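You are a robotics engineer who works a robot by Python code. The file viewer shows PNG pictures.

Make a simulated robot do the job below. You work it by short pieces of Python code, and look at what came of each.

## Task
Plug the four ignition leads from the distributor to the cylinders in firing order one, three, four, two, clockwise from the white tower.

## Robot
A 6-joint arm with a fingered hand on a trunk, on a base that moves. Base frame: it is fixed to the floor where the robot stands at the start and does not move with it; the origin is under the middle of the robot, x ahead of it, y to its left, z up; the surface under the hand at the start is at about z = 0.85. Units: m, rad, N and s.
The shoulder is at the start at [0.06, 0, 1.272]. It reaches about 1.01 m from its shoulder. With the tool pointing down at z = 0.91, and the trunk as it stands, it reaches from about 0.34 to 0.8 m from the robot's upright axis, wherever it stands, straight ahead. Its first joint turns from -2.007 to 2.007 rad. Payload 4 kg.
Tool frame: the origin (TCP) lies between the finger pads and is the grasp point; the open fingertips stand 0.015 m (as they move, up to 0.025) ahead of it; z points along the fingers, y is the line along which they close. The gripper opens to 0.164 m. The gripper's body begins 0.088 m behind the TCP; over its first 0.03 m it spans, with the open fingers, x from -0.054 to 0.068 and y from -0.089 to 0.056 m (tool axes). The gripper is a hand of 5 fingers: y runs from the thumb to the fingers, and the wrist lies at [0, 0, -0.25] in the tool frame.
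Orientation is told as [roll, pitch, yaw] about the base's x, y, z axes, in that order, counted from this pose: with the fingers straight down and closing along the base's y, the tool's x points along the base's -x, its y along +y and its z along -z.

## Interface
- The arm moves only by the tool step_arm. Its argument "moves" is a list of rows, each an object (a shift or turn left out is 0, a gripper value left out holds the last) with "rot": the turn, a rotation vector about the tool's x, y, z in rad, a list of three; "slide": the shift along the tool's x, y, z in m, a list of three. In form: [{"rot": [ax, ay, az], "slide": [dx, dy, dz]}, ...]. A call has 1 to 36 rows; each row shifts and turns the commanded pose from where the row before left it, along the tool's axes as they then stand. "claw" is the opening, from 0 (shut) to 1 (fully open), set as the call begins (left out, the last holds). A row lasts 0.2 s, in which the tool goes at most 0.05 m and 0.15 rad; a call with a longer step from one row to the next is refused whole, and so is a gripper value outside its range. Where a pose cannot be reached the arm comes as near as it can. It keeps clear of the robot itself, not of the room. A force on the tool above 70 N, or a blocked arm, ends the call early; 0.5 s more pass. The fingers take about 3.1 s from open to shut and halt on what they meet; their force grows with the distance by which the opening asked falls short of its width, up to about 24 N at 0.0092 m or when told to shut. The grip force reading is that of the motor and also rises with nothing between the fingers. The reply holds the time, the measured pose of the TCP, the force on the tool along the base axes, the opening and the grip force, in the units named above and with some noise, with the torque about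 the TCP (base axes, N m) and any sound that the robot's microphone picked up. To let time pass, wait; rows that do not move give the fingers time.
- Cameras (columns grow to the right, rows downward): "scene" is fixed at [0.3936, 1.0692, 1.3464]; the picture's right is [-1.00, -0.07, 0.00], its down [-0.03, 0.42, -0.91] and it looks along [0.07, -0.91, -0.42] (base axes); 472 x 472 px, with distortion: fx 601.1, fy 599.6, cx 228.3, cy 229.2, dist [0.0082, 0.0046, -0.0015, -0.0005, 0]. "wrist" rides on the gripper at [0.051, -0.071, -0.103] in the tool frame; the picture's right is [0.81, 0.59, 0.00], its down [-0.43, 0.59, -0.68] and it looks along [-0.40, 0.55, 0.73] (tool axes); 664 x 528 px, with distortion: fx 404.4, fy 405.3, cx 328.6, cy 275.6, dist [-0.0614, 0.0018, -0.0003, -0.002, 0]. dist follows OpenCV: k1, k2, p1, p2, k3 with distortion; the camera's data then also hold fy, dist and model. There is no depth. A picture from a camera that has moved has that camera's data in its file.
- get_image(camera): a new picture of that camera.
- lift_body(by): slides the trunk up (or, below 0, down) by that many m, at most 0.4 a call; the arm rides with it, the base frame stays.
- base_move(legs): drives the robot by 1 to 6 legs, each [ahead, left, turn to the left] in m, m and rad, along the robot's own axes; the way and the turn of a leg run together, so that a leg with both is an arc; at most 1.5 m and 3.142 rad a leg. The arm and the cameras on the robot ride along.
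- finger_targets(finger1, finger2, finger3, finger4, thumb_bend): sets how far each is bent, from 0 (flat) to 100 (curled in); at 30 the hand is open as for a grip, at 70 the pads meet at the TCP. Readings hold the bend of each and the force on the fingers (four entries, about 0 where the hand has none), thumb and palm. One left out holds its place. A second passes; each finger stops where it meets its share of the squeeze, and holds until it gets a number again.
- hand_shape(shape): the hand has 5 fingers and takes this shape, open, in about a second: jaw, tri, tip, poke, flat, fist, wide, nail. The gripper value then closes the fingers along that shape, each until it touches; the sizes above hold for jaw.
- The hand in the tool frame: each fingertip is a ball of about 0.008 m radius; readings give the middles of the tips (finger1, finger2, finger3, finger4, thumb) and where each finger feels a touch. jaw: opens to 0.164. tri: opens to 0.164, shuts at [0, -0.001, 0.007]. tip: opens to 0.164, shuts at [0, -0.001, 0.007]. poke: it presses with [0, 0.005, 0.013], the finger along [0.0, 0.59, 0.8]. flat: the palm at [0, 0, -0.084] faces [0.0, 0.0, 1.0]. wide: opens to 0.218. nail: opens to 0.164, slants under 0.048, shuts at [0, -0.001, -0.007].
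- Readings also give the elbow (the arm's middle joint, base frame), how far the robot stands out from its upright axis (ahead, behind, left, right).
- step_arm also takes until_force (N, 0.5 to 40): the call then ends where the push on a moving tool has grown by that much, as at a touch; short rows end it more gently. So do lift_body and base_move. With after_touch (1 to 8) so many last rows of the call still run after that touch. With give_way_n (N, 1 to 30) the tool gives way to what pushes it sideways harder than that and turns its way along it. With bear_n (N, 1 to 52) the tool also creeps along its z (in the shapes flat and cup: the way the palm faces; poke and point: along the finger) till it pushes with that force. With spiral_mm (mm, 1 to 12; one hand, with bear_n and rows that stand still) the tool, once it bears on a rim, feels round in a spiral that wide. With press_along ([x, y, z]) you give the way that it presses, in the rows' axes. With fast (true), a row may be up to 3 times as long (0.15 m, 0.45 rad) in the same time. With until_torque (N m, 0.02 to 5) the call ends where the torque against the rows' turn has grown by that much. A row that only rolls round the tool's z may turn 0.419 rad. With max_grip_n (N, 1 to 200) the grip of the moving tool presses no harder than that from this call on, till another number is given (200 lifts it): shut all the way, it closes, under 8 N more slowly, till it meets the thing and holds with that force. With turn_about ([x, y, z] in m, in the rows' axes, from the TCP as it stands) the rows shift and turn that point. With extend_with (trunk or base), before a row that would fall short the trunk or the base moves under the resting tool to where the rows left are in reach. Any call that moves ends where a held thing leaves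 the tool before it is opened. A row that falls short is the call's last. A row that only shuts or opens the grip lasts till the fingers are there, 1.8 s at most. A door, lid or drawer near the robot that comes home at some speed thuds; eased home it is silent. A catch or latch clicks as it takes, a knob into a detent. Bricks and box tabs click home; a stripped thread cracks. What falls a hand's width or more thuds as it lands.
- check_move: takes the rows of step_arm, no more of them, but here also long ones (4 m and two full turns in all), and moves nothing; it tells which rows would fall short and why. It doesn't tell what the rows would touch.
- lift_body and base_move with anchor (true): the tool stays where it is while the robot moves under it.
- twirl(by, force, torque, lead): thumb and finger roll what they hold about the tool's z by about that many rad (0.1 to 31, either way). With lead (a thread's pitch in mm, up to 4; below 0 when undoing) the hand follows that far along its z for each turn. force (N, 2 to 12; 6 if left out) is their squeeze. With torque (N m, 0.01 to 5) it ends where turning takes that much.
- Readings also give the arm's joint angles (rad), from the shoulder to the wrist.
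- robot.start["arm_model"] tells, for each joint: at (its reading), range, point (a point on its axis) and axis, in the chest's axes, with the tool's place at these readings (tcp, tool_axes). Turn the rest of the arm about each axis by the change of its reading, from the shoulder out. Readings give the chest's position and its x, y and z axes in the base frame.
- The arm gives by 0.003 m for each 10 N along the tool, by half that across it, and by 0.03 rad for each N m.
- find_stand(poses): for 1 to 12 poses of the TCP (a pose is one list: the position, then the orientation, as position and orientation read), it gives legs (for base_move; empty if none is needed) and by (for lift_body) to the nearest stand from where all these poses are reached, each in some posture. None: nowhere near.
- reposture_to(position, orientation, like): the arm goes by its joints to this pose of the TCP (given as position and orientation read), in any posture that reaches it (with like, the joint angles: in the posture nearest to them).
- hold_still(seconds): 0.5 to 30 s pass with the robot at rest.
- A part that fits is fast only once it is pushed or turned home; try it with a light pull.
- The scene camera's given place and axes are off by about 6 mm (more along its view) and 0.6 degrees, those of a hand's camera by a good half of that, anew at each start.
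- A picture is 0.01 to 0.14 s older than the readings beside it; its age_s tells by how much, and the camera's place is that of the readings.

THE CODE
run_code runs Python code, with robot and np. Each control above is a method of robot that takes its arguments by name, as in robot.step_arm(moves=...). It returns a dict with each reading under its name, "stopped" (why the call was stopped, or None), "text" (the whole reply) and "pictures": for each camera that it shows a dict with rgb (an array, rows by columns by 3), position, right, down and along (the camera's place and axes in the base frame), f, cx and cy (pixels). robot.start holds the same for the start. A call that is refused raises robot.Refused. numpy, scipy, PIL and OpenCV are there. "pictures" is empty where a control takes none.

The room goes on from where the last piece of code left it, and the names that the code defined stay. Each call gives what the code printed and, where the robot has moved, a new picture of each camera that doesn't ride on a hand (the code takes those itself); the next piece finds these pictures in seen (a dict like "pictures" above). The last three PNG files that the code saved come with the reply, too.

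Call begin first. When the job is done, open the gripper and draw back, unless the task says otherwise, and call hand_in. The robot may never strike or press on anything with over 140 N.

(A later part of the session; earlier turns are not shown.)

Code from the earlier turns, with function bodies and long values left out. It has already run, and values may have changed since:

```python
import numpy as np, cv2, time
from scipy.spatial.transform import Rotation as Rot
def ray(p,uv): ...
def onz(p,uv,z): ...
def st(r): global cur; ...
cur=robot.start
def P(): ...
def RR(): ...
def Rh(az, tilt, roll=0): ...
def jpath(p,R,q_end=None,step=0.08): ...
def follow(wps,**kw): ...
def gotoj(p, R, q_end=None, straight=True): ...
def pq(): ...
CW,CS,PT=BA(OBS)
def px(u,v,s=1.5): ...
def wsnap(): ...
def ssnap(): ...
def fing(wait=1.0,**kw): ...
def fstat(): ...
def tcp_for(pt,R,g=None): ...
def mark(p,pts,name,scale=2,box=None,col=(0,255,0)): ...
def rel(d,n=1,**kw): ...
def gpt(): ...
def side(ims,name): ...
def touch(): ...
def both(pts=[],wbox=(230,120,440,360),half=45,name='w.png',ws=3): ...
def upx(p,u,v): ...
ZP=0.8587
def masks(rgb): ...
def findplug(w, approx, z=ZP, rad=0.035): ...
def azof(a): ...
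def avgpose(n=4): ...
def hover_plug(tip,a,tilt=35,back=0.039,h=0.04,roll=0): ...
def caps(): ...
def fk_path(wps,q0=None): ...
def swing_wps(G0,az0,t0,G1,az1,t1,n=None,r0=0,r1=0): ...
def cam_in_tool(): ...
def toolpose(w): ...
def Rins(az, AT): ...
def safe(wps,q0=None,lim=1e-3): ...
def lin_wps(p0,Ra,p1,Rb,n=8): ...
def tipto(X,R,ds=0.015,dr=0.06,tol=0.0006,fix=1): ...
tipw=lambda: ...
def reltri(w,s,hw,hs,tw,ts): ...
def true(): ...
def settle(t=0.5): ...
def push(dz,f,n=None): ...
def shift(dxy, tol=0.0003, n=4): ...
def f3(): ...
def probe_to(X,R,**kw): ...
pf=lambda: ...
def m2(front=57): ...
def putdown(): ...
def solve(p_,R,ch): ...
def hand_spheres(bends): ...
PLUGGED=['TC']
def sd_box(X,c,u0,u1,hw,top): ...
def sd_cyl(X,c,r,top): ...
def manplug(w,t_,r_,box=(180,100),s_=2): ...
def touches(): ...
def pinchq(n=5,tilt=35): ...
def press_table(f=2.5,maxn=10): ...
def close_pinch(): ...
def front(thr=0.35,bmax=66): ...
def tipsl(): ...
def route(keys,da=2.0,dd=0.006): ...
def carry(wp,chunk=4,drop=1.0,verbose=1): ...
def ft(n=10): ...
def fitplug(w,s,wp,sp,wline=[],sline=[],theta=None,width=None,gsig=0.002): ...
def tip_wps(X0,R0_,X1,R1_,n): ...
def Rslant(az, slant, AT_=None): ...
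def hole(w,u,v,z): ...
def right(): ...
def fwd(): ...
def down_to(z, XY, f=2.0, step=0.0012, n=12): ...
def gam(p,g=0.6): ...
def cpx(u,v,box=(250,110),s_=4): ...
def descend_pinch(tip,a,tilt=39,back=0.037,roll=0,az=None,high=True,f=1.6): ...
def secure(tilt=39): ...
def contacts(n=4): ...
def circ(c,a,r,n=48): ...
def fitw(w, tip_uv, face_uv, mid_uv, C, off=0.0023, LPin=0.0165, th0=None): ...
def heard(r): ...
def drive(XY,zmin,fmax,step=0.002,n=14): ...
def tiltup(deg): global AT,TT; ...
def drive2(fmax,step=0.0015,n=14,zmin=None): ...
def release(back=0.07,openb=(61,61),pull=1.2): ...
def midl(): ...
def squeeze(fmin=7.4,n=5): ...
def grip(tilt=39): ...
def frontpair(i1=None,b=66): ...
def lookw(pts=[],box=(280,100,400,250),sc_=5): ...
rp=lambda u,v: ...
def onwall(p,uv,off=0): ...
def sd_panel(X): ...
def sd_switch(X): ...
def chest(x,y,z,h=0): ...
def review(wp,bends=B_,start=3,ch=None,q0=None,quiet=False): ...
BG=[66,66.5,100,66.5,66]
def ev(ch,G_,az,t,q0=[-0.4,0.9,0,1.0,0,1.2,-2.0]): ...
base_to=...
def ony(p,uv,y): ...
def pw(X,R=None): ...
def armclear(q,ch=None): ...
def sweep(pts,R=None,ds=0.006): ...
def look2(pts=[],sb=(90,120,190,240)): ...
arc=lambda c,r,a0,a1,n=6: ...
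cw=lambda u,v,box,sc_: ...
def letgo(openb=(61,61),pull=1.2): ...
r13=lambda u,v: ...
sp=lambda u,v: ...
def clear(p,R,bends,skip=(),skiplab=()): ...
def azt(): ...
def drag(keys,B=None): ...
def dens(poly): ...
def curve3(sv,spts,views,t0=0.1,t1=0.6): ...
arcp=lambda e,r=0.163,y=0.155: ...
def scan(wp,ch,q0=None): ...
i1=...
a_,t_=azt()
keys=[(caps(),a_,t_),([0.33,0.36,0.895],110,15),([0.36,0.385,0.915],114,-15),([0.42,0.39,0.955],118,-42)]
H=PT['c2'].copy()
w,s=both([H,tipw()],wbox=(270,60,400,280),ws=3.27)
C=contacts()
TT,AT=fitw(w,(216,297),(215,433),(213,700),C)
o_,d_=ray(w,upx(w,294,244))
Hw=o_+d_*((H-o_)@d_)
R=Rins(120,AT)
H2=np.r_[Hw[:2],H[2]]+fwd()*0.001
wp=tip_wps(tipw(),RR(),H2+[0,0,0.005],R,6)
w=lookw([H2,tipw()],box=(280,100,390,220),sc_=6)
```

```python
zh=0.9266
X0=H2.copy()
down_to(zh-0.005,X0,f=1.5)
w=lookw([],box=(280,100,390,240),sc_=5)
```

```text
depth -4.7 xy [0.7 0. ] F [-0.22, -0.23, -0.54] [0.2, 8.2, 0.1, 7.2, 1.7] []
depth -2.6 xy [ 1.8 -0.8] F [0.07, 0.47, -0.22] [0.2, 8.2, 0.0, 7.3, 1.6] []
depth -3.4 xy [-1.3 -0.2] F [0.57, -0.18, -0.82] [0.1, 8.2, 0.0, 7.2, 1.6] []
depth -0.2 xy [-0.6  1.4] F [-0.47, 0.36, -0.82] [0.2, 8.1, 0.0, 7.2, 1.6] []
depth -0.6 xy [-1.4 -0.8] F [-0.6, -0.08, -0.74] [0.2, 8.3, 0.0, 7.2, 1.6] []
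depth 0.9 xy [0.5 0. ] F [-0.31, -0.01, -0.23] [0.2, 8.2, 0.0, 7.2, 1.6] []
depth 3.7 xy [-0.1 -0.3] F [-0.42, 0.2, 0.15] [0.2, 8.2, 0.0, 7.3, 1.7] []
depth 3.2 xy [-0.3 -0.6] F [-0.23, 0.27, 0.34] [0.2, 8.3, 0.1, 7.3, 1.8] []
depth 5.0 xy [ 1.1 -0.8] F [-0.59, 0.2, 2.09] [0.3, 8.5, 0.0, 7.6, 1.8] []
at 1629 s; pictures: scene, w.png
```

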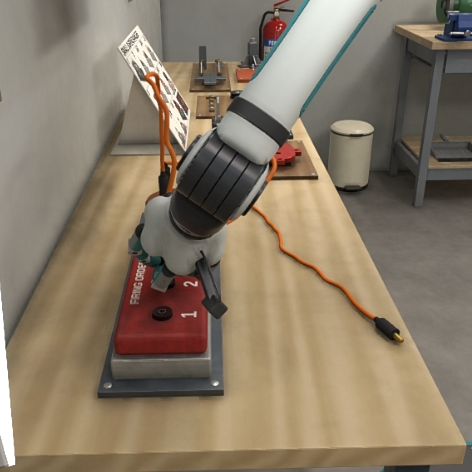

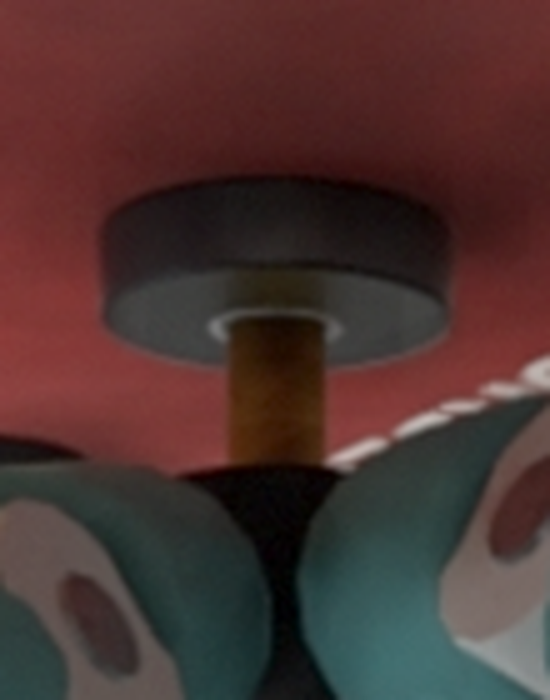

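```python
ok=drive2(7,step=0.002,n=5,zmin=zh-0.0095)
if not ok and zh-tipw()[2]>0.008 and np.linalg.norm(cur['mean force'][:2])<2:
    fing(finger1=64.5,thumb_bend=64.5,wait=0.5);true()
    tiltup(5)
    ok=drive2(19,step=0.002,n=14,zmin=zh-0.024)
print(ok)
w=lookw([],box=(260,100,420,280),sc_=4)
```

```text
depth 6.8 xy [0.5301 0.3697] F [-0.75, -0.29, 3.0] [0.6, 8.7, 0.0, 8.8, 0.8] []
depth 6.3 xy [0.5303 0.3704] F [0.04, 0.02, 5.01] [0.6, 9.3, 0.0, 9.7, 0.9] []
depth 10.1 xy [0.528  0.3708] F [-0.8, 0.56, 2.91] [0.6, 9.1, 0.1, 8.6, 1.0] []
tilted [0.08, -0.7, 1.61] [0.0, 8.4, 0.0, 8.8, 0.0, 0.0] [ 0.0012 -0.0014 -0.0004]
depth 10.8 xy [0.5292 0.3711] F [-0.43, -0.81, 5.21] [0.1, 9.1, 0.0, 9.9, 0.1] []
depth 12.6 xy [0.5289 0.3706] F [-0.47, -0.8, 7.39] [0.0, 9.4, 0.0, 10.4, 0.1] []
depth 13.5 xy [0.5296 0.3701] F [-0.45, -0.34, 9.28] [0.0, 10.1, 0.0, 10.4, 0.0] []
depth 16.0 xy [0.5291 0.3707] F [-0.29, 0.32, 11.56] [0.0, 10.6, 0.0, 10.7, 0.0] []
depth 16.4 xy [0.53   0.3715] F [-1.02, 0.5, 12.9] [0.0, 10.7, 0.0, 11.3, 0.1] []
depth 19.5 xy [0.5291 0.3706] F [-0.27, 0.63, 9.68] [0.0, 10.0, 0.0, 9.6, 0.0] ['heard: snap']
True
at 1642 s; pictures: scene, w.png
```

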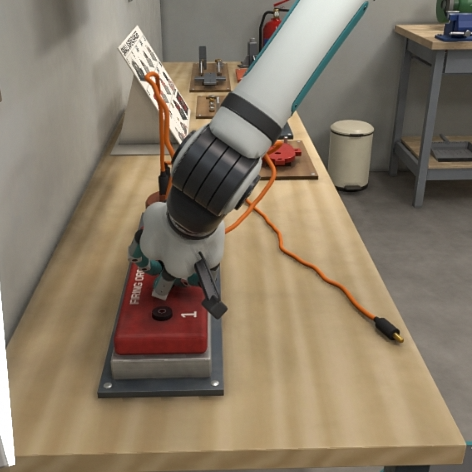

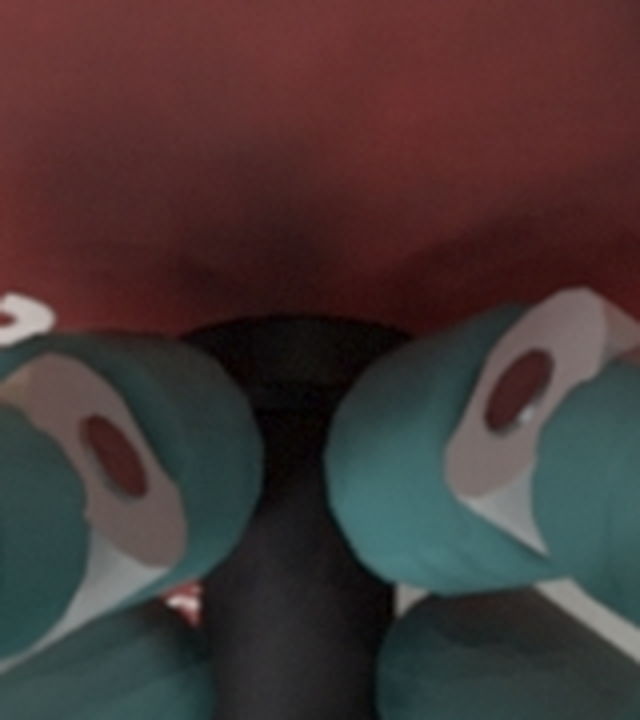

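```python
i1=letgo((62,62),1.5)
PLUGGED.append('c2')
r=rel(-fwd()*0.02+[0,0,0.006],4,until_force=5);print(r['stopped']);settle()
a_,t_=azt();print(a_,t_,caps())
BO=[64.5,62,100,62,64.5]
wp=route([(caps(),a_,t_),([0.49,0.43,1.0],120,-41)])
wp2=route([([0.49,0.43,1.0],120,-41),([0.40,0.44,1.08],130,-25),([0.33,0.36,1.14],160,0)],da=4,dd=0.015)
if review(wp+wp2,BO,0,quiet=True):
    r=follow(wp,until_force=5);follow(wp2);settle()
    fing(finger1=35,thumb_bend=35,finger2=50,finger4=50,wait=0.5);true()
w=wsnap();s=ssnap()
side([i1,mark(gam(s,0.8),[],None,3,(120,50,420,350))],'w.png')
```

```text
pull [0.43, -0.28, -2.97] []
[0.0, 0.1, 0.1, 0.1, 0.0, 0.0] [0.16, 0.66, -0.52]
None
120.42904676373345 -40.423837422087544 [0.5201 0.3851 0.9631]
IK err 0.0 j6 range [0.9 1.1] j7 [0.1 1.6] max step 0.141 panel,switch mm [339. 200.]
{'plugc2': (15.6, 'f4.tip'), 'c1': (18.7, 'f1.2'), 'cover': (20.3, 'f1.tip')}
at 1660 s; pictures: scene, w.png
```

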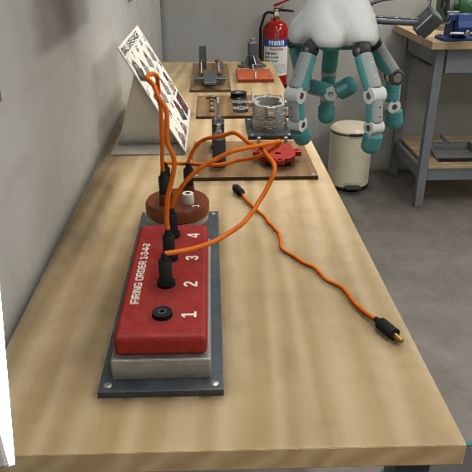

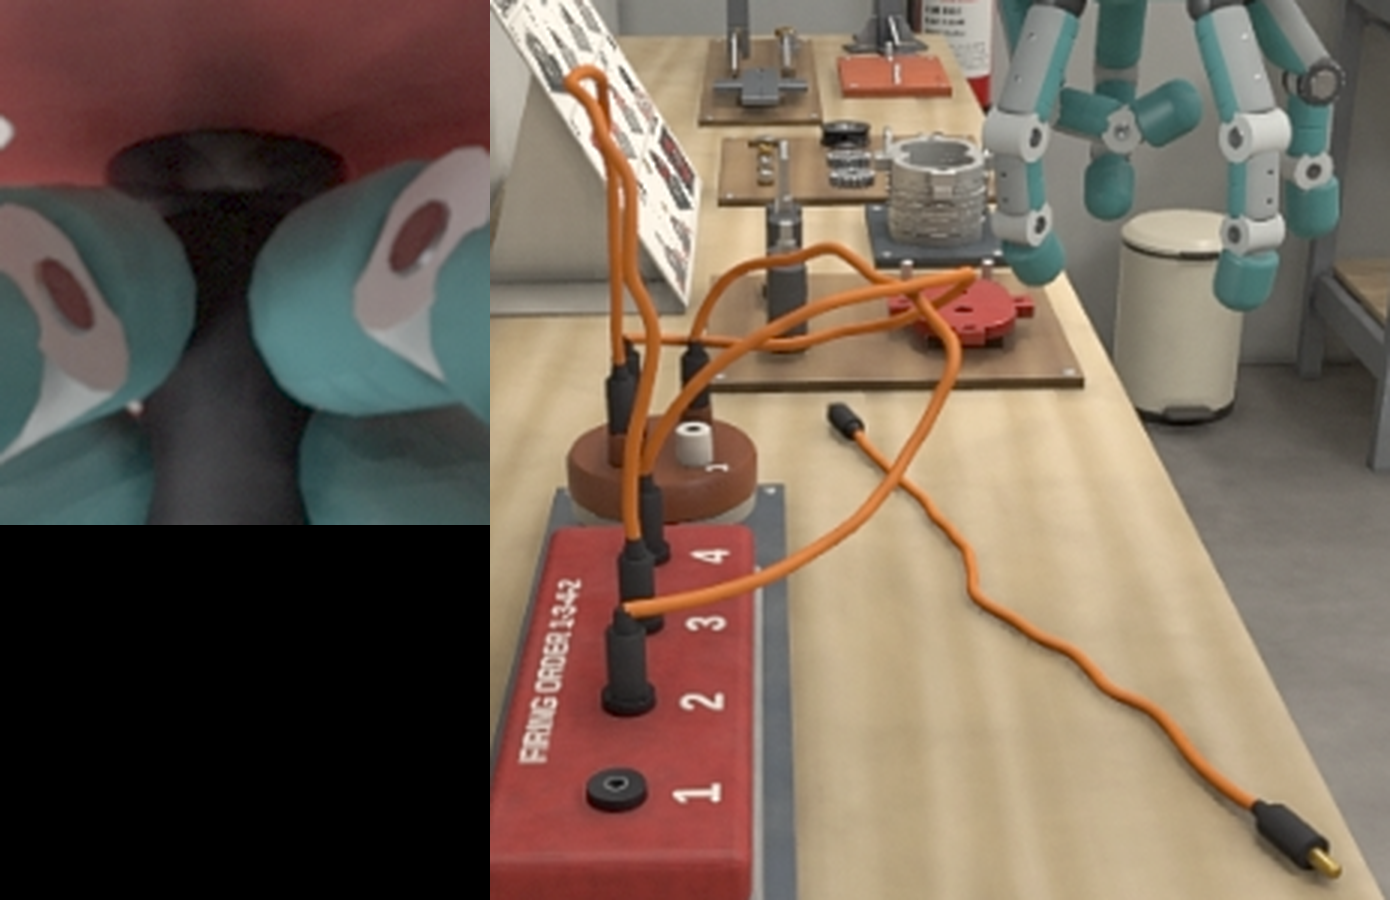

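```python
fing(finger1=60,thumb_bend=60,finger2=61,finger4=61,wait=0.8);true()
B2=[60,61,100,61,60]
VS=[]
for G_ in ([0.36,0.27,1.15],[0.45,0.27,1.15]):
    a_,t_=azt();wp=route([(caps(),a_,t_),(G_,262,22)],da=4,dd=0.02)
    if review(wp,B2,0,quiet=True): follow(wp);settle();VS.append(wsnap())
s=ssnap()
mark(gam(VS[0],0.8),[],'w1.png',1.5);mark(gam(VS[1],0.8),[],'w2.png',1.5);mark(gam(s,0.8),[],'s.png',5,(140,110,320,290))
```

```text
IK err 0.0 j6 range [1.08 1.32] j7 [-1.58  0.02] max step 0.087 panel,switch mm [259. 298.]
{}
IK err 0.0 j6 range [1.28 1.31] j7 [-1.66 -1.59] max step 0.062 panel,switch mm [203. 208.]
{}
at 1671 s; pictures: scene, w1.png, w2.png, s.png
```

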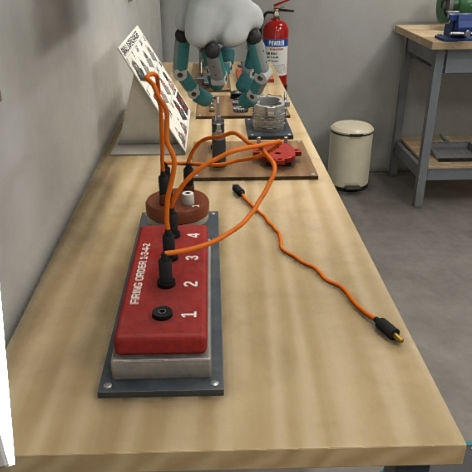

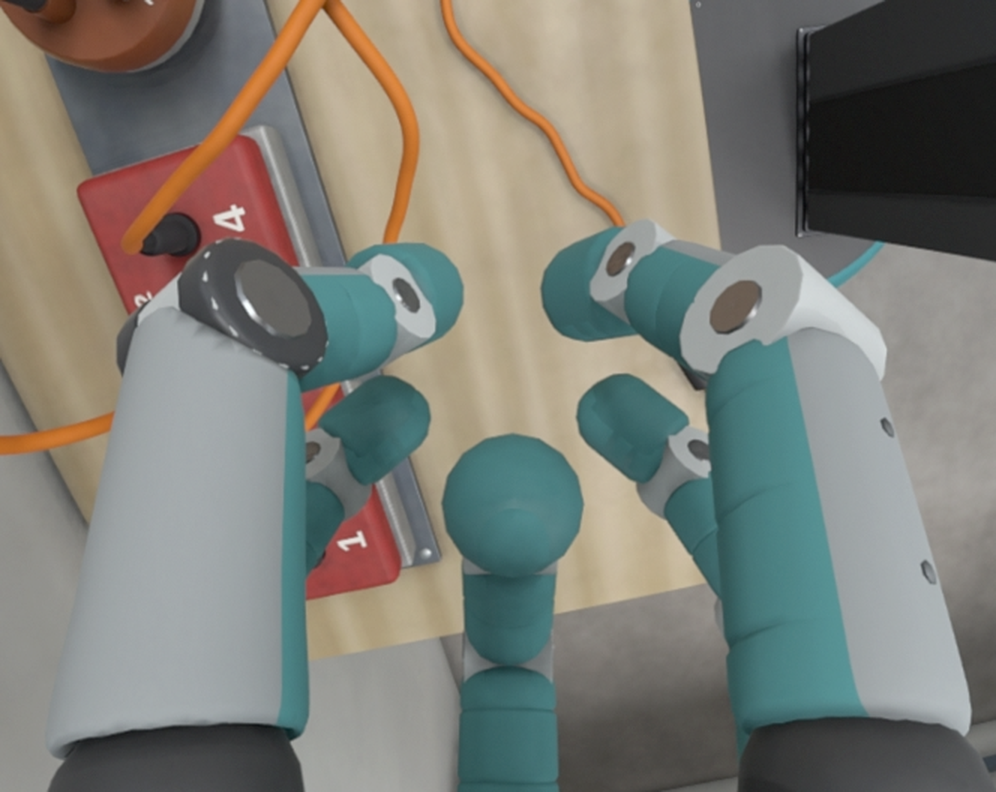

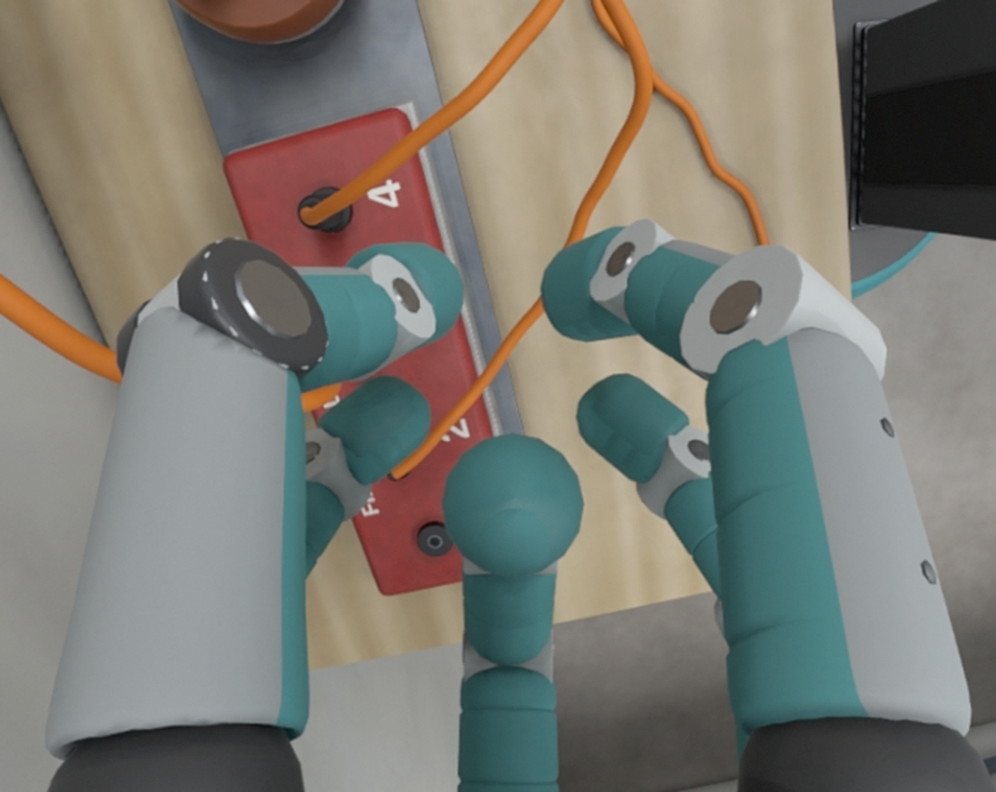

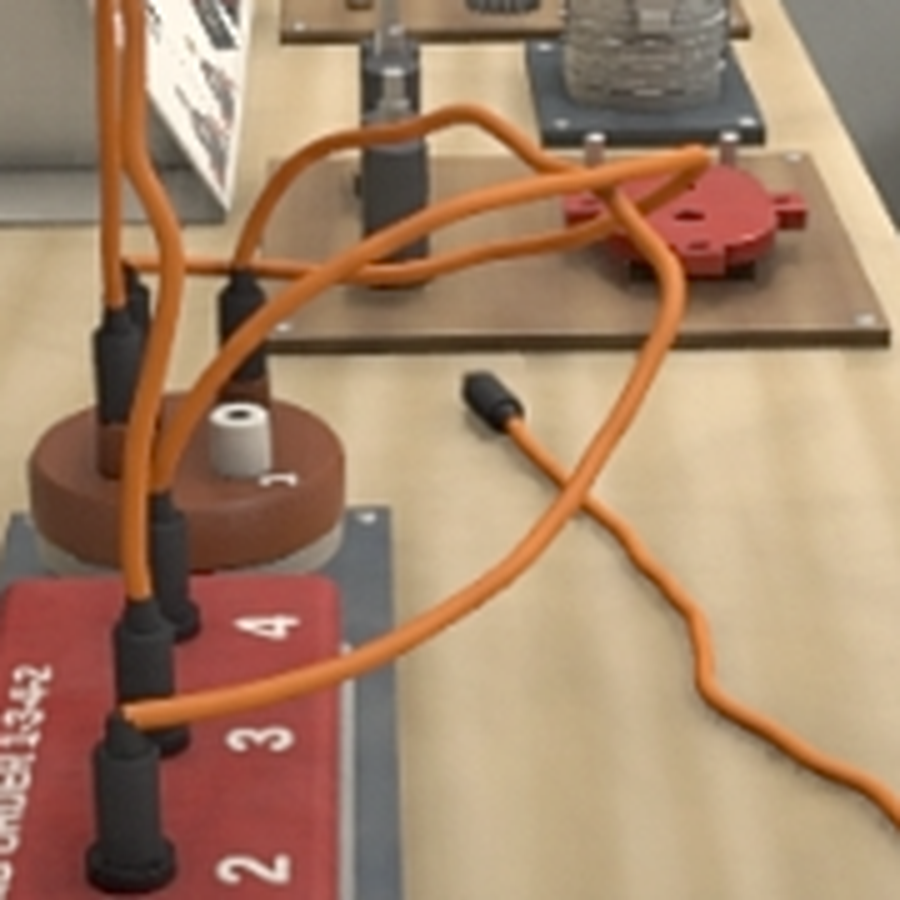

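```python
sA=[cw(*u,(140,110),5) for u in [(243,265),(275,190),(325,145),(410,128),(470,112),(545,160),(610,195),(650,245),(675,285),(650,355),(590,470),(520,560),(440,620),(340,668),(230,700),(130,715)]]
a2=[px(*u) for u in [(610,0),(635,45),(643,90),(625,140),(590,200),(570,245),(535,310),(480,385),(440,435),(400,472)]]
CA=curve3(VS[1],a2,[(s,sA)]);print(CA)
sC=[cw(*u,(140,110),5) for u in [(160,490),(200,400),(270,315),(350,258),(440,210),(540,185),(620,168),(700,153)]]
CC=curve3(VS[1],[px(*u) for u in [(552,0),(480,85),(420,135),(360,185),(310,215)]],[(s,sC)]);print(CC)
for az in (125,140,155,168):
    R=Rh(az,-45);p_=tcp_for(PT['TW']+[0,0,0.025],R)
    print(az,clear(p_,R,[64.5,67,100,67,64.5],skip=('TW',))[:4])
```

```text
[[0.3873 0.1544 1.0024 0.0355]
 [0.3832 0.1758 1.0225 0.3604]
 [0.3828 0.193  1.0287 0.7114]
 [0.3964 0.2111 1.0532 0.0181]
 [0.414  0.2291 1.0742 0.0592]
 [0.412  0.2524 0.9846 0.1777]
 [0.4379 0.2585 1.0987 0.2077]
 [0.4584 0.2793 1.1024 0.2323]
 [0.4944 0.3496 0.9655 0.1632]
 [0.493  0.3124 1.0887 0.0349]]
[[0.4173 0.1635 1.0525 0.0883]
 [0.4453 0.1863 1.0521 0.2952]
 [0.4697 0.1988 1.0448 0.1008]
 [0.4985 0.2123 1.0287 0.1459]
 [0.5349 0.2208 0.9815 0.0563]]
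125 [(7.5, 'plugTA', 'f2.2'), (16.2, 'cap', 'f1.tip'), (17.1, 'plugTC', 'f4.tip'), (20.5, 'TA', 'f2.tip')]
140 [(11.9, 'plugTA', 'f2.tip'), (12.5, 'plugTC', 'f4.tip'), (16.2, 'cap', 'f1.tip'), (23.0, 'TA', 'f2.tip')]
155 [(8.2, 'plugTC', 'f4.2'), (16.2, 'cap', 'f1.tip'), (16.5, 'plugTA', 'f2.tip'), (20.8, 'TC', 'f4.tip')]
168 [(3.1, 'plugTC', 'f4.2'), (16.2, 'cap', 'f1.tip'), (19.3, 'TC', 'f4.tip'), (20.6, 'plugTA', 'f2.tip')]
at 1671 s; pictures: none, as the robot has not moved
```

```python
fing(finger1=55,thumb_bend=55,finger2=61,finger4=61,wait=0.8);true()
B2=[55,61,100,61,55]
tB=np.array([0.2072,0.3943,ZP]);aB=tB-np.array([0.2312,0.348,ZP]);aB/=np.linalg.norm(aB);GB=tB-aB*0.032;print(GB,azof(aB))
a_,t_=azt()
wp=route([(caps(),a_,t_),([0.32,0.38,1.1],190,5),(GB+[0.02,0,0.12],130,8),(GB+[0,0,0.035],117.5,8)],da=4,dd=0.015)
if review(wp,B2,0):
    follow(wp);settle()
w,s=look2([tB],sb=(320,250,440,370))
```

```text
[0.2219 0.3659 0.8587] 117.40035070051186
[[-0.29  0.31  1.7  -0.33  1.33 -1.59]
 [-0.31  0.24  1.83 -0.13  1.29 -1.1 ]
 [-0.38  0.1   2.06  0.01  1.11 -0.56]
 [-0.41  0.06  2.24  0.08  0.93 -0.05]
 [-0.4   0.09  2.41  0.19  0.7   0.37]
 [-0.42  0.33  2.52  0.44  0.33  0.47]]
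IK err 0.0 j6 range [0.33 1.33] j7 [-1.59  0.5 ] max step 0.081 panel,switch mm [213. 212.]
{}
at 1682 s; pictures: scene, w.png
```

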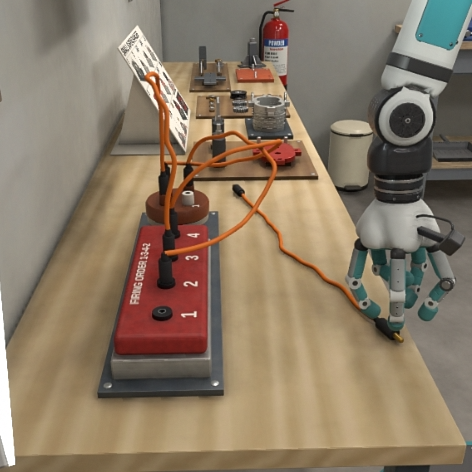

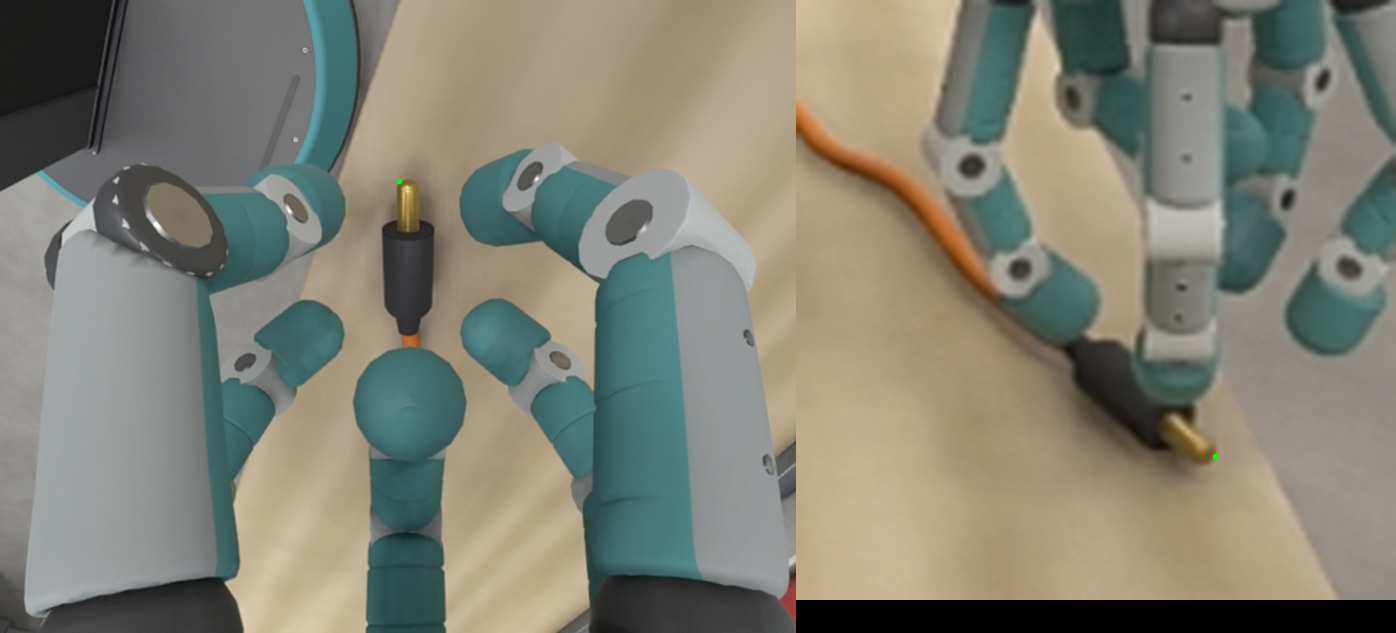

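```python
tip=onz(w,px(408,181,1.2),ZP);rear=onz(w,px(409,333,1.2),ZP);a=(tip-rear)/np.linalg.norm(tip-rear);print(tip,rear,azof(a))
az0=azof(a)%360
descend_pinch(tip,a,tilt=8,back=0.032,high=True,f=1.2)
fing(finger2=100,finger4=100,wait=0.5);fstat();squeeze(6.0,3)
rel([0,0,0.005],2);settle();print(caps(),cur['mean force'],cur['finger forces'])
wp=route([(caps(),az0,8),([0.28,0.42,0.865],105,8),([0.30,0.43,0.865],60,8)])
if review(wp,[55,66,100,66,55],0,quiet=True): carry(wp,chunk=8,verbose=2);print(cur['mean force'])
w,s=look2(sb=(260,240,390,370))
```

```text
[0.2096 0.3956 0.8587] [0.2382 0.3432 0.8587] 118.64875277406848
xy err [ 0.6 -0.2]
press [0.2249 0.3674 0.859 ] [0.1, 2.7, 0.0, 1.9, 0.0, 0.0] [-0.51, -0.02, 3.41]
bend [55.0, 67.0, 100.0, 67.0, 55.0] ff [0.1, 5.1, 0.0, 6.9, 0.0, 0.0] tips(s,l,z)mm [[31.0, 23.3, 6.8], [-4.2, 15.4, 6.2], [21.5, 0.9, -46.8], [-2.6, -13.4, 5.5], [31.0, -22.7, 6.2]]
['finger2'] 67.0 67.0 7.2 10.2 [[-2.8, 14.2, 4.1], [-3.9, -14.4, 7.0]]
[0.2242 0.3665 0.8625] [-0.07, -0.23, -0.15] [0.0, 6.0, 0.1, 6.0, 0.0, 0.1]
IK err 0.0 j6 range [0.23 0.33] j7 [0.35 1.68] max step 0.051 panel,switch mm [407. 387.]
{'table': (3.3, 'f4.tip')}
0 [0.255 0.402 0.867] [0.0, 5.9, 0.0, 5.9, 0.0] z [5.7, 8.2] sep 28.1 l -1.3
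16 [0.285 0.429 0.866] [0.0, 6.2, 0.1, 5.9, 0.1] z [4.7, 8.8] sep 29.0 l -2.1
32 [0.298 0.433 0.867] [0.1, 6.1, 0.1, 6.0, 0.1] z [3.1, 8.3] sep 27.6 l -2.7
[0.07, -0.91, -0.46]
at 1710 s; pictures: scene, w.png
```

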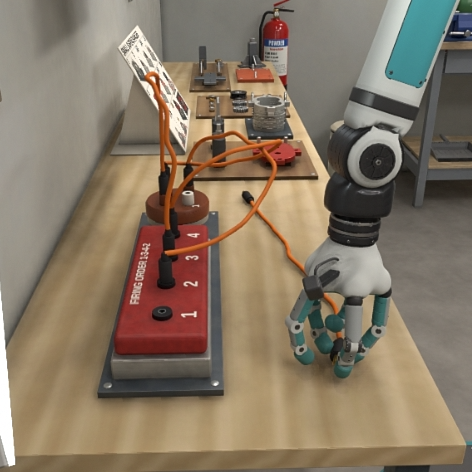

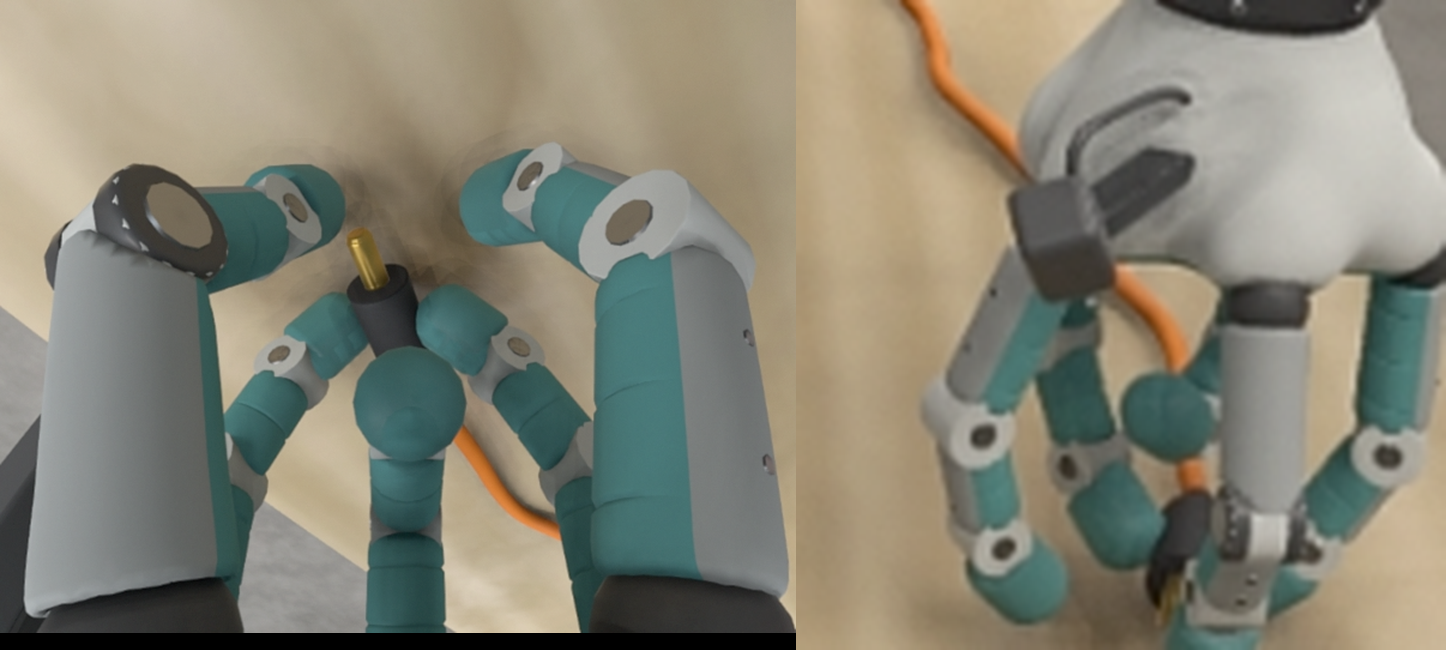

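```python
wp=route([(caps(),60,8),([0.305,0.432,0.864],88,8)])
carry(wp,chunk=8,verbose=0)
rel([0,0,-0.006],4,until_force=1.5);settle();print(caps(),cur['mean force'])
fing(finger2=61,finger4=61,wait=0.5);true()
rel([0,0,0.04],4);settle()
s=ssnap()
wp=route([(caps(),88,8),([0.29,0.36,1.0],130,5),([0.27,0.15,1.12],200,5),([0.33,-0.06,1.12],270,8)],da=4,dd=0.02)
if review(wp,B2,0): follow(wp);settle()
w=wsnap();s=ssnap();side([mark(gam(w,0.8),[],None,1.2),mark(gam(s,0.8),[],None,2.3,(200,110,440,385))],'w.png')
```

```text
[0.3006 0.434  0.8603] [0.35, 0.61, 0.28]
[[-0.48  0.41  2.28  0.31  0.41  1.1 ]
 [-0.38  0.16  2.33  0.14  0.68  0.58]
 [-0.13 -0.06  2.37  0.05  0.9  -0.2 ]
 [ 0.15 -0.19  2.33 -0.04  1.08 -1.04]
 [ 0.38 -0.06  2.19 -0.12  1.05 -1.84]
 [ 0.56  0.09  2.02 -0.14  0.97 -2.62]]
IK err 0.0 j6 range [0.41 1.09] j7 [-2.7  1.1] max step 0.096 panel,switch mm [196. 370.]
{}
at 1732 s; pictures: scene, w.png
```

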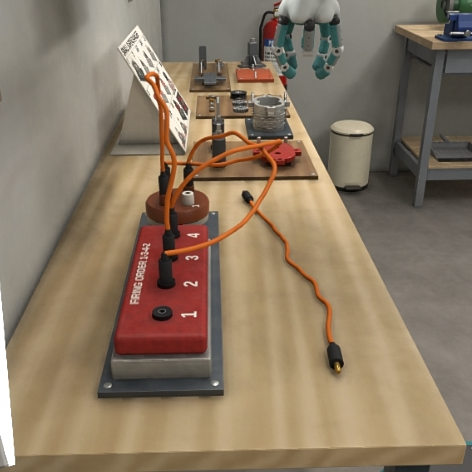

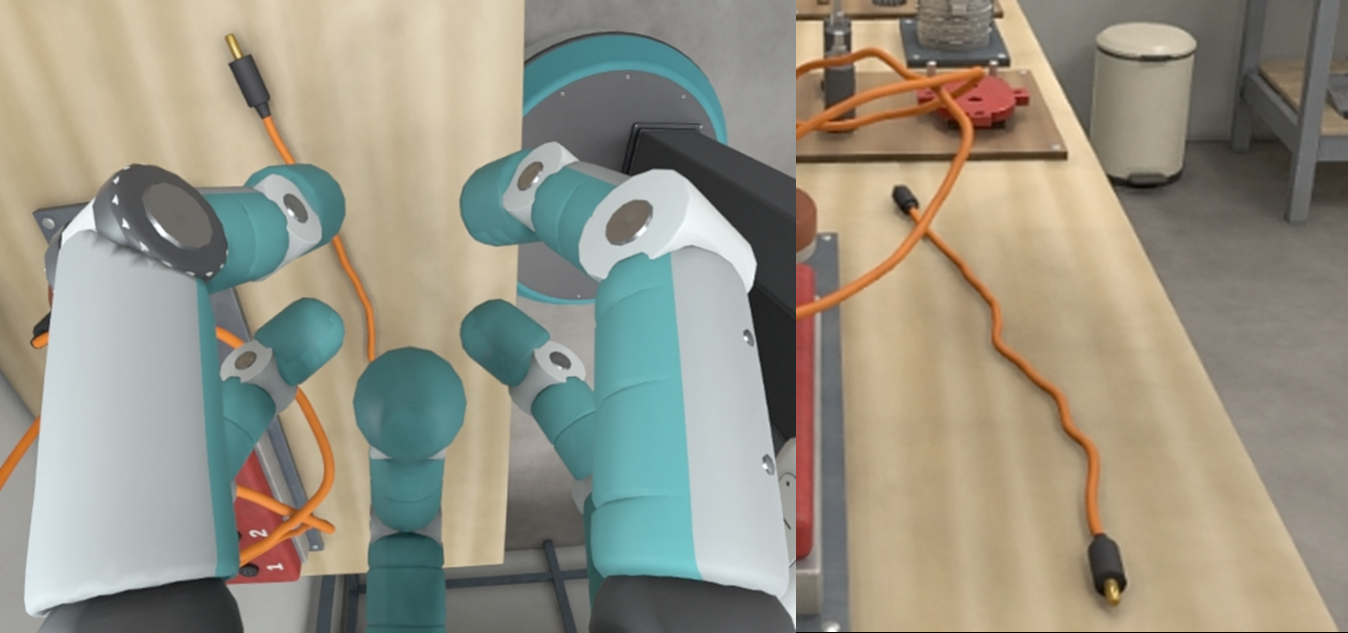

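```python
tip=onz(w,px(229,35,1.2),ZP);rear=onz(w,px(267,117,1.2),ZP);a=(tip-rear)/np.linalg.norm(tip-rear);print(tip,rear,azof(a));tipR,aR=tip,a
GR=tip-a*0.032
HW=PT['TW']
keys=[(GR,azof(a)%360,8),([0.285,-0.05,0.86],275,8),([0.285,-0.05,0.86],275,39),([0.288,-0.02,0.895],260,15),([0.293,0.03,0.905],215,-10),([0.30,0.08,0.905],175,-38),([0.33,0.115,0.905],158,-46),([0.42,0.11,0.915],156,-46),([0.475,0.10,0.985],155,-46),(HW+[0,0,0.05],155,-46),(HW+[0,0,0.024],155,-41)]
wpT=route(keys,da=8,dd=0.03)
for st_ in [(-0.12,-0.1,1.2),(-0.12,-0.05,1.2),(-0.15,-0.1,1.25),(-0.12,-0.15,1.2),(-0.12,-0.1,1.3),(-0.15,0.0,1.15)]:
    o=scan(wpT,chest(*st_),[0,0.5,0,1.8,-0.2,0.9,-2.3]);print(st_,'e',o[:,0].max().round(1),'j6',o[:,1].min().round(2),o[:,1].max().round(2),'j4',o[:,2].max().round(2),'j2',o[:,5].min().round(2),'j7',o[:,4].min().round(2),o[:,4].max().round(2),'pan',o[:,3].min().round())
print(review(wpT,BG,8,ch=chest(-0.12,-0.1,1.2),q0=[0,0.5,0,1.8,-0.2,0.9,-2.3]))
```

```text
[ 0.4439 -0.1232  0.8587] [ 0.4253 -0.0686  0.8587] -71.1702300640559
(-0.12, -0.1, 1.2) e 7.6 j6 -0.77 0.82 j4 2.57 j2 0.32 j7 -2.11 -0.72 pan 188.0
(-0.12, -0.05, 1.2) e 117.9 j6 -0.68 0.77 j4 2.57 j2 0.29 j7 -3.0 -0.9 pan 188.0
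(-0.15, -0.1, 1.25) e 125.9 j6 -0.73 0.79 j4 2.42 j2 0.52 j7 -3.0 -0.9 pan 188.0
(-0.12, -0.15, 1.2) e 0.0 j6 -0.79 0.87 j4 2.51 j2 0.35 j7 -2.02 -0.65 pan 188.0
(-0.12, -0.1, 1.3) e 134.2 j6 -0.71 0.73 j4 2.42 j2 0.65 j7 -3.0 -0.75 pan 180.0
(-0.15, 0.0, 1.15) e 29.6 j6 -0.7 0.8 j4 2.57 j2 0.15 j7 -2.4 -0.96 pan 188.0
[[-0.1   0.65  2.02 -0.31  0.46 -2.11]
 [-0.49  0.63  2.26 -0.85  0.69 -1.01]
 [-0.3   0.4   2.33 -0.07  0.45 -1.27]
 [-0.67  0.41  2.57  0.89 -0.45 -0.9 ]
 [-0.75  0.66  2.13  1.53 -0.72 -1.13]]
IK err 0.0076 j6 range [-0.77  0.82] j7 [-2.11 -0.72] max step 0.545 panel,switch mm [188. 252.]
{'table': (0.4, 'f4.tip'), 'cap': (18.1, 'f1.tip'), 'TW': (4.8, 'f1.tip'), 'TC': (19.7, 'f4.tip'), 'plugTC': (7.2, 'f4.2'), 'plugTA': (16.2, 'f2.tip')}
False
at 1732 s; pictures: none, as the robot has not moved
```

```python
keys=[(GR,azof(a)%360,8),([0.285,-0.05,0.86],275,8),([0.285,-0.05,0.86],275,39),([0.288,-0.02,0.895],265,15),([0.292,0.02,0.90],215,8),([0.295,0.06,0.905],165,0),([0.30,0.10,0.905],155,-25),([0.33,0.115,0.905],155,-46),([0.42,0.11,0.915],155,-46),([0.475,0.10,0.985],155,-46),(HW+[0,0,0.05],155,-46),(HW+[0,0,0.024],155,-41)]
wpT=route(keys,da=6,dd=0.03)
for st_ in [(-0.12,-0.15,1.15),(-0.18,-0.12,1.15),(-0.2,-0.15,1.15),(-0.2,-0.1,1.1),(-0.16,-0.2,1.15)]:
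    o=scan(wpT,chest(*st_),[0,0.5,0,1.8,-0.2,0.9,-2.3]);print(st_,'e',o[:,0].max().round(1),'j6',o[:,1].min().round(2),o[:,1].max().round(2),'j4',o[:,2].max().round(2),'j2',o[:,5].min().round(2),'j7',o[:,4].min().round(2),o[:,4].max().round(2),'pan',o[:,3].min().round())
print(review(wpT,BG,8,ch=chest(-0.17,-0.17,1.15),q0=[0,0.5,0,1.8,-0.2,0.9,-2.3]))
```

```text
(-0.12, -0.15, 1.15) e 0.0 j6 0.49 0.94 j4 2.34 j2 0.3 j7 -2.07 1.95 pan 188.0
(-0.18, -0.12, 1.15) e 0.0 j6 0.48 0.95 j4 2.2 j2 0.37 j7 -2.19 1.9 pan 188.0
(-0.2, -0.15, 1.15) e 0.0 j6 0.53 1.0 j4 2.1 j2 0.43 j7 -2.15 1.82 pan 188.0
(-0.2, -0.1, 1.1) e 0.0 j6 0.57 1.01 j4 2.19 j2 0.27 j7 -2.27 1.74 pan 188.0
(-0.16, -0.2, 1.15) e 0.0 j6 0.57 1.04 j4 2.17 j2 0.43 j7 -2.03 1.81 pan 188.0
[[-0.22  0.65  1.83 -0.23  0.67 -2.09]
 [-0.63  0.67  1.99 -0.69  1.01 -1.12]
 [-0.46  0.48  2.   -0.11  0.83 -1.  ]
 [-0.51  0.43  2.04  0.02  0.68  0.04]
 [-0.89  0.62  2.01 -1.3   0.81  1.8 ]]
IK err 0.0 j6 range [0.53 1.01] j7 [-2.09  1.84] max step 0.252 panel,switch mm [188. 252.]
{'table': (0.4, 'f4.tip'), 'cap': (18.1, 'f1.tip'), 'TW': (4.8, 'f1.tip'), 'TC': (19.7, 'f4.tip'), 'plugTC': (7.2, 'f4.2'), 'plugTA': (16.2, 'f2.tip')}
True
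at 1732 s; pictures: none, as the robot has not moved
```

```python
base_to(-0.14,-0.16,anchor=True);r=st(robot.lift_body(by=-0.05,anchor=True));settle();print(cur['chest position'],P());pq()
a_,t_=azt();az0=azof(aR)%360
wp=route([(caps(),a_,t_),(GR+[-0.02,-0.01,0.14],az0,6),(GR+[0,0,0.03],az0,6)],da=4,dd=0.015)
if review(wp,B2,0): follow(wp);settle()
w,s=look2([tipR],sb=(190,110,310,230))
```

```text
None [-0.1367, -0.1553, 0.005] 1740.0
[-0.1346, -0.1531, 1.1526] [ 0.3303 -0.0595  1.1288]
q [-0.298, 0.007, 0.0, 1.983, -0.141, 1.196, -1.838]
[[-0.29  0.03  1.98 -0.14  1.16 -1.87]
 [-0.24  0.11  1.98 -0.14  1.07 -2.  ]
 [-0.2   0.19  1.97 -0.14  0.98 -2.13]
 [-0.15  0.29  1.94 -0.14  0.91 -2.26]
 [-0.14  0.37  1.92 -0.14  0.83 -2.29]
 [-0.15  0.47  1.91 -0.15  0.75 -2.26]
 [-0.15  0.56  1.89 -0.16  0.68 -2.24]]
IK err 0.0 j6 range [0.68 1.16] j7 [-2.3  -1.87] max step 0.043 panel,switch mm [125. 417.]
{}
at 1747 s; pictures: scene, w.png
```

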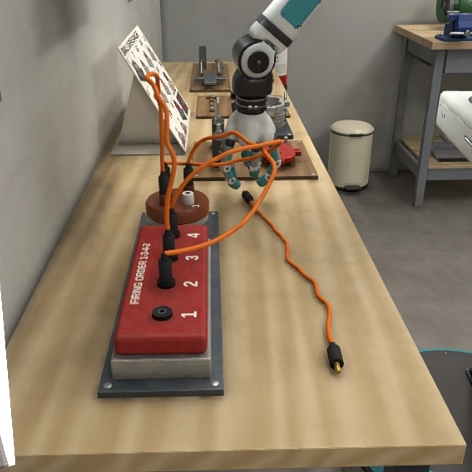

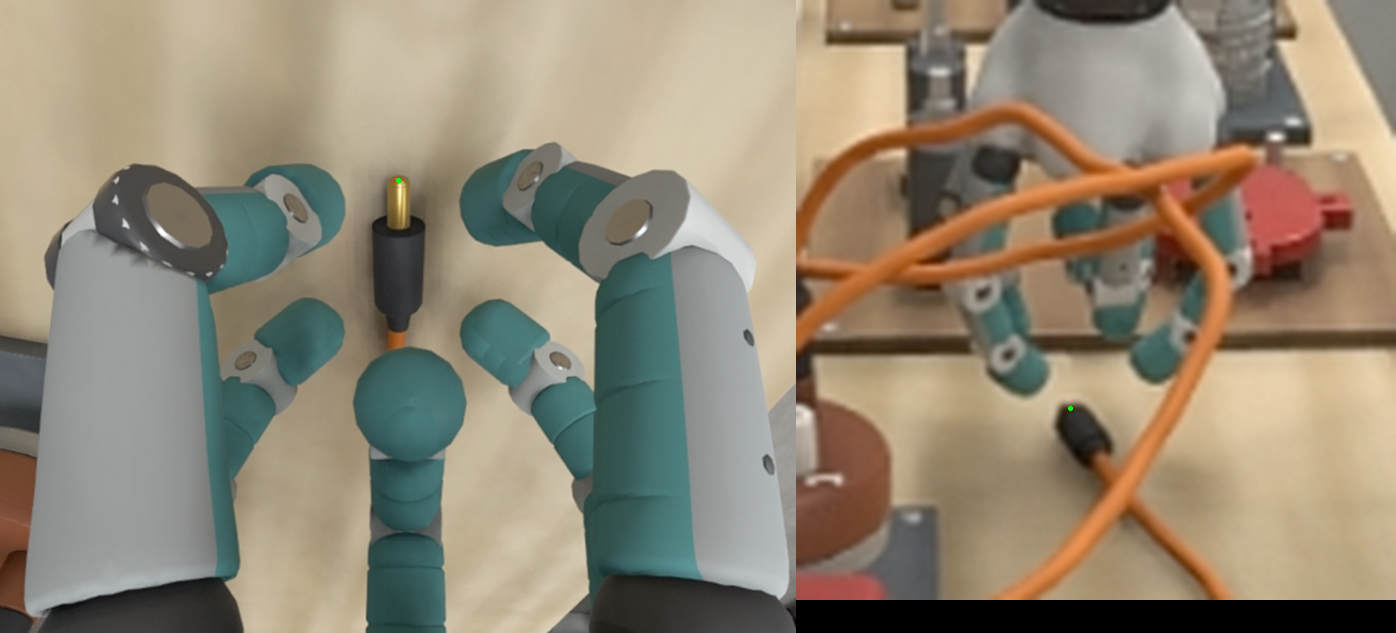

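```python
tip=onz(w,px(398,178,1.2),ZP);rear=onz(w,px(398,330,1.2),ZP);a=(tip-rear)/np.linalg.norm(tip-rear);print(tip,rear,azof(a))
az0=azof(a)%360
descend_pinch(tip,a,tilt=6,back=0.032,high=True,f=1.2)
fing(finger2=100,finger4=100,wait=0.5);fstat();squeeze(6.0,3)
rel([0,0,0.005],2);settle();print(caps(),cur['mean force'],cur['finger forces'])
wp=route([(caps(),az0,6),([0.36,-0.102,0.864],280,6),([0.297,-0.10,0.864],270,6),([0.28,-0.09,0.864],225,6)])
if review(wp,[55,66,100,66,55],0,quiet=True): carry(wp,chunk=8,verbose=2);print(cur['mean force'])
w,s=look2(sb=(260,130,380,250))
```

```text
[ 0.4443 -0.1239  0.8587] [ 0.425  -0.0677  0.8587] -71.03364703342477
xy err [-0.3 -1.4]
xy err [-0.2 -0.2]
press [ 0.4353 -0.0916  0.8588] [0.0, 0.0, 0.1, 3.8, 0.0, 0.0] [0.59, 0.74, 4.47]
bend [55.0, 69.0, 100.0, 66.0, 55.0] ff [0.0, 5.6, 0.0, 8.8, 0.0, 0.0] tips(s,l,z)mm [[31.0, 23.3, 6.8], [-2.4, 11.8, 3.7], [21.5, 0.9, -46.8], [-4.3, -16.3, 5.8], [31.0, -22.7, 6.2]]
['finger4'] 68.0 68.0 6.7 7.5 [[-3.1, 13.0, 5.8], [-3.3, -14.4, 5.4]]
[ 0.4356 -0.0944  0.8639] [-0.37, 0.4, -0.35] [0.1, 6.6, 0.1, 6.4, 0.1, 0.0]
IK err 0.0 j6 range [0.48 0.63] j7 [-2.22 -1.1 ] max step 0.032 panel,switch mm [169. 421.]
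{'table': (4.5, 'f4.tip')}
0 [ 0.39  -0.099  0.864] [0.0, 6.5, 0.1, 6.6, 0.0] z [4.7, 5.8] sep 28.5 l -0.6
16 [ 0.298 -0.098  0.865] [0.0, 6.5, 0.1, 6.7, 0.0] z [5.4, 5.1] sep 28.5 l -0.6
32 [ 0.286 -0.091  0.866] [0.0, 6.6, 0.0, 6.6, 0.0] z [5.4, 5.4] sep 27.9 l -0.3
[0.11, 0.2, -0.18]
at 1775 s; pictures: scene, w.png
```

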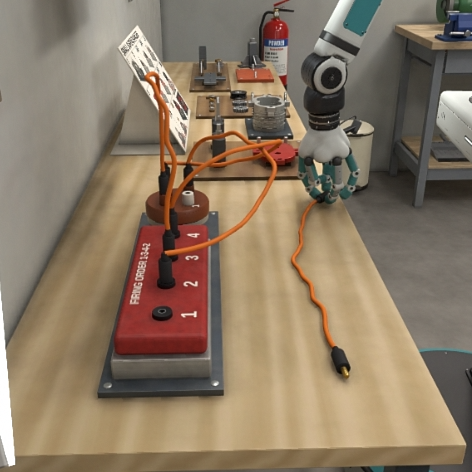

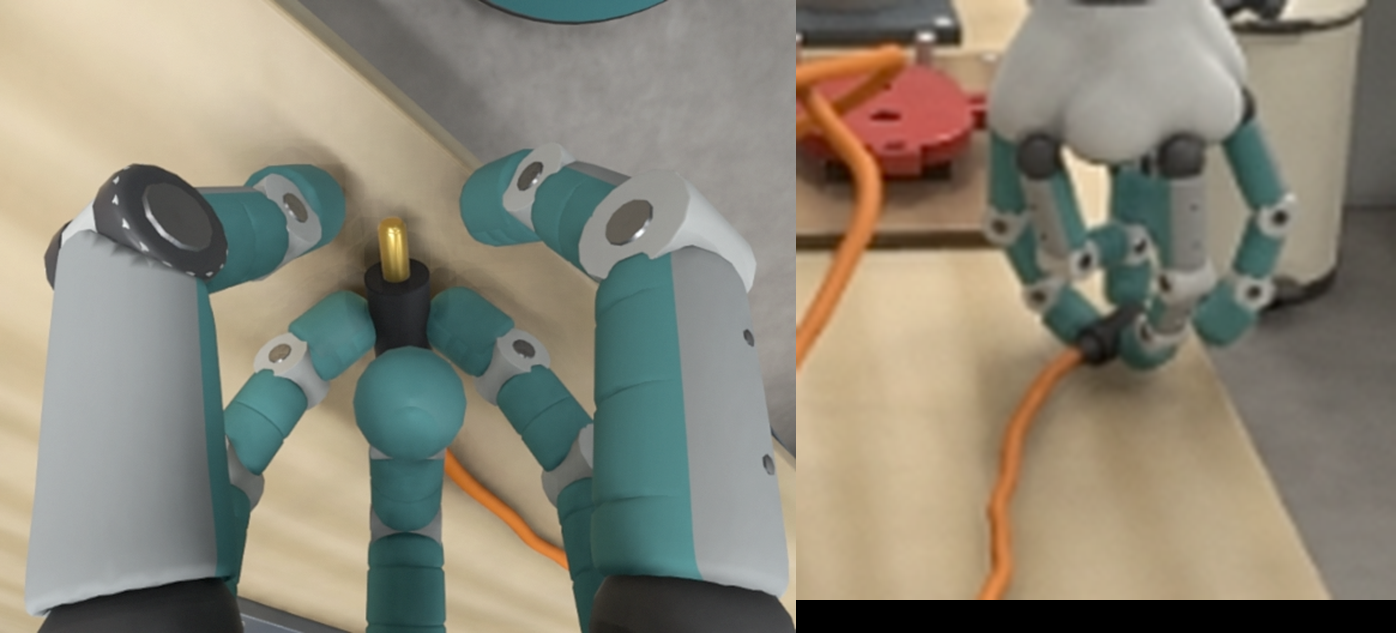

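```python
wp=route([(caps(),225,6),([0.275,-0.075,0.865],180,6)])
if review(wp,[55,66,100,66,55],0,quiet=True): carry(wp,chunk=4,verbose=2);print(cur['mean force'],cur['torque'])
w,s=look2(sb=(260,130,380,250))
```

```text
IK err 0.0 j6 range [0.54 0.56] j7 [-1.08 -0.46] max step 0.029 panel,switch mm [271. 510.]
{'table': (5.1, 'f4.tip')}
0 [ 0.278 -0.09   0.867] [0.0, 6.6, 0.0, 6.7, 0.0] z [5.3, 4.7] sep 27.3 l 0.3
8 [ 0.277 -0.084  0.866] [0.0, 7.3, 0.0, 6.6, 0.1] z [5.0, 4.2] sep 28.1 l -0.9
16 [ 0.275 -0.075  0.866] [0.0, 7.2, 0.0, 6.8, 0.0] z [5.0, 5.7] sep 26.9 l -0.3
[-0.03, 0.4, 0.06] [0.02, 0.0, 0.02]
at 1787 s; pictures: scene, w.png
```

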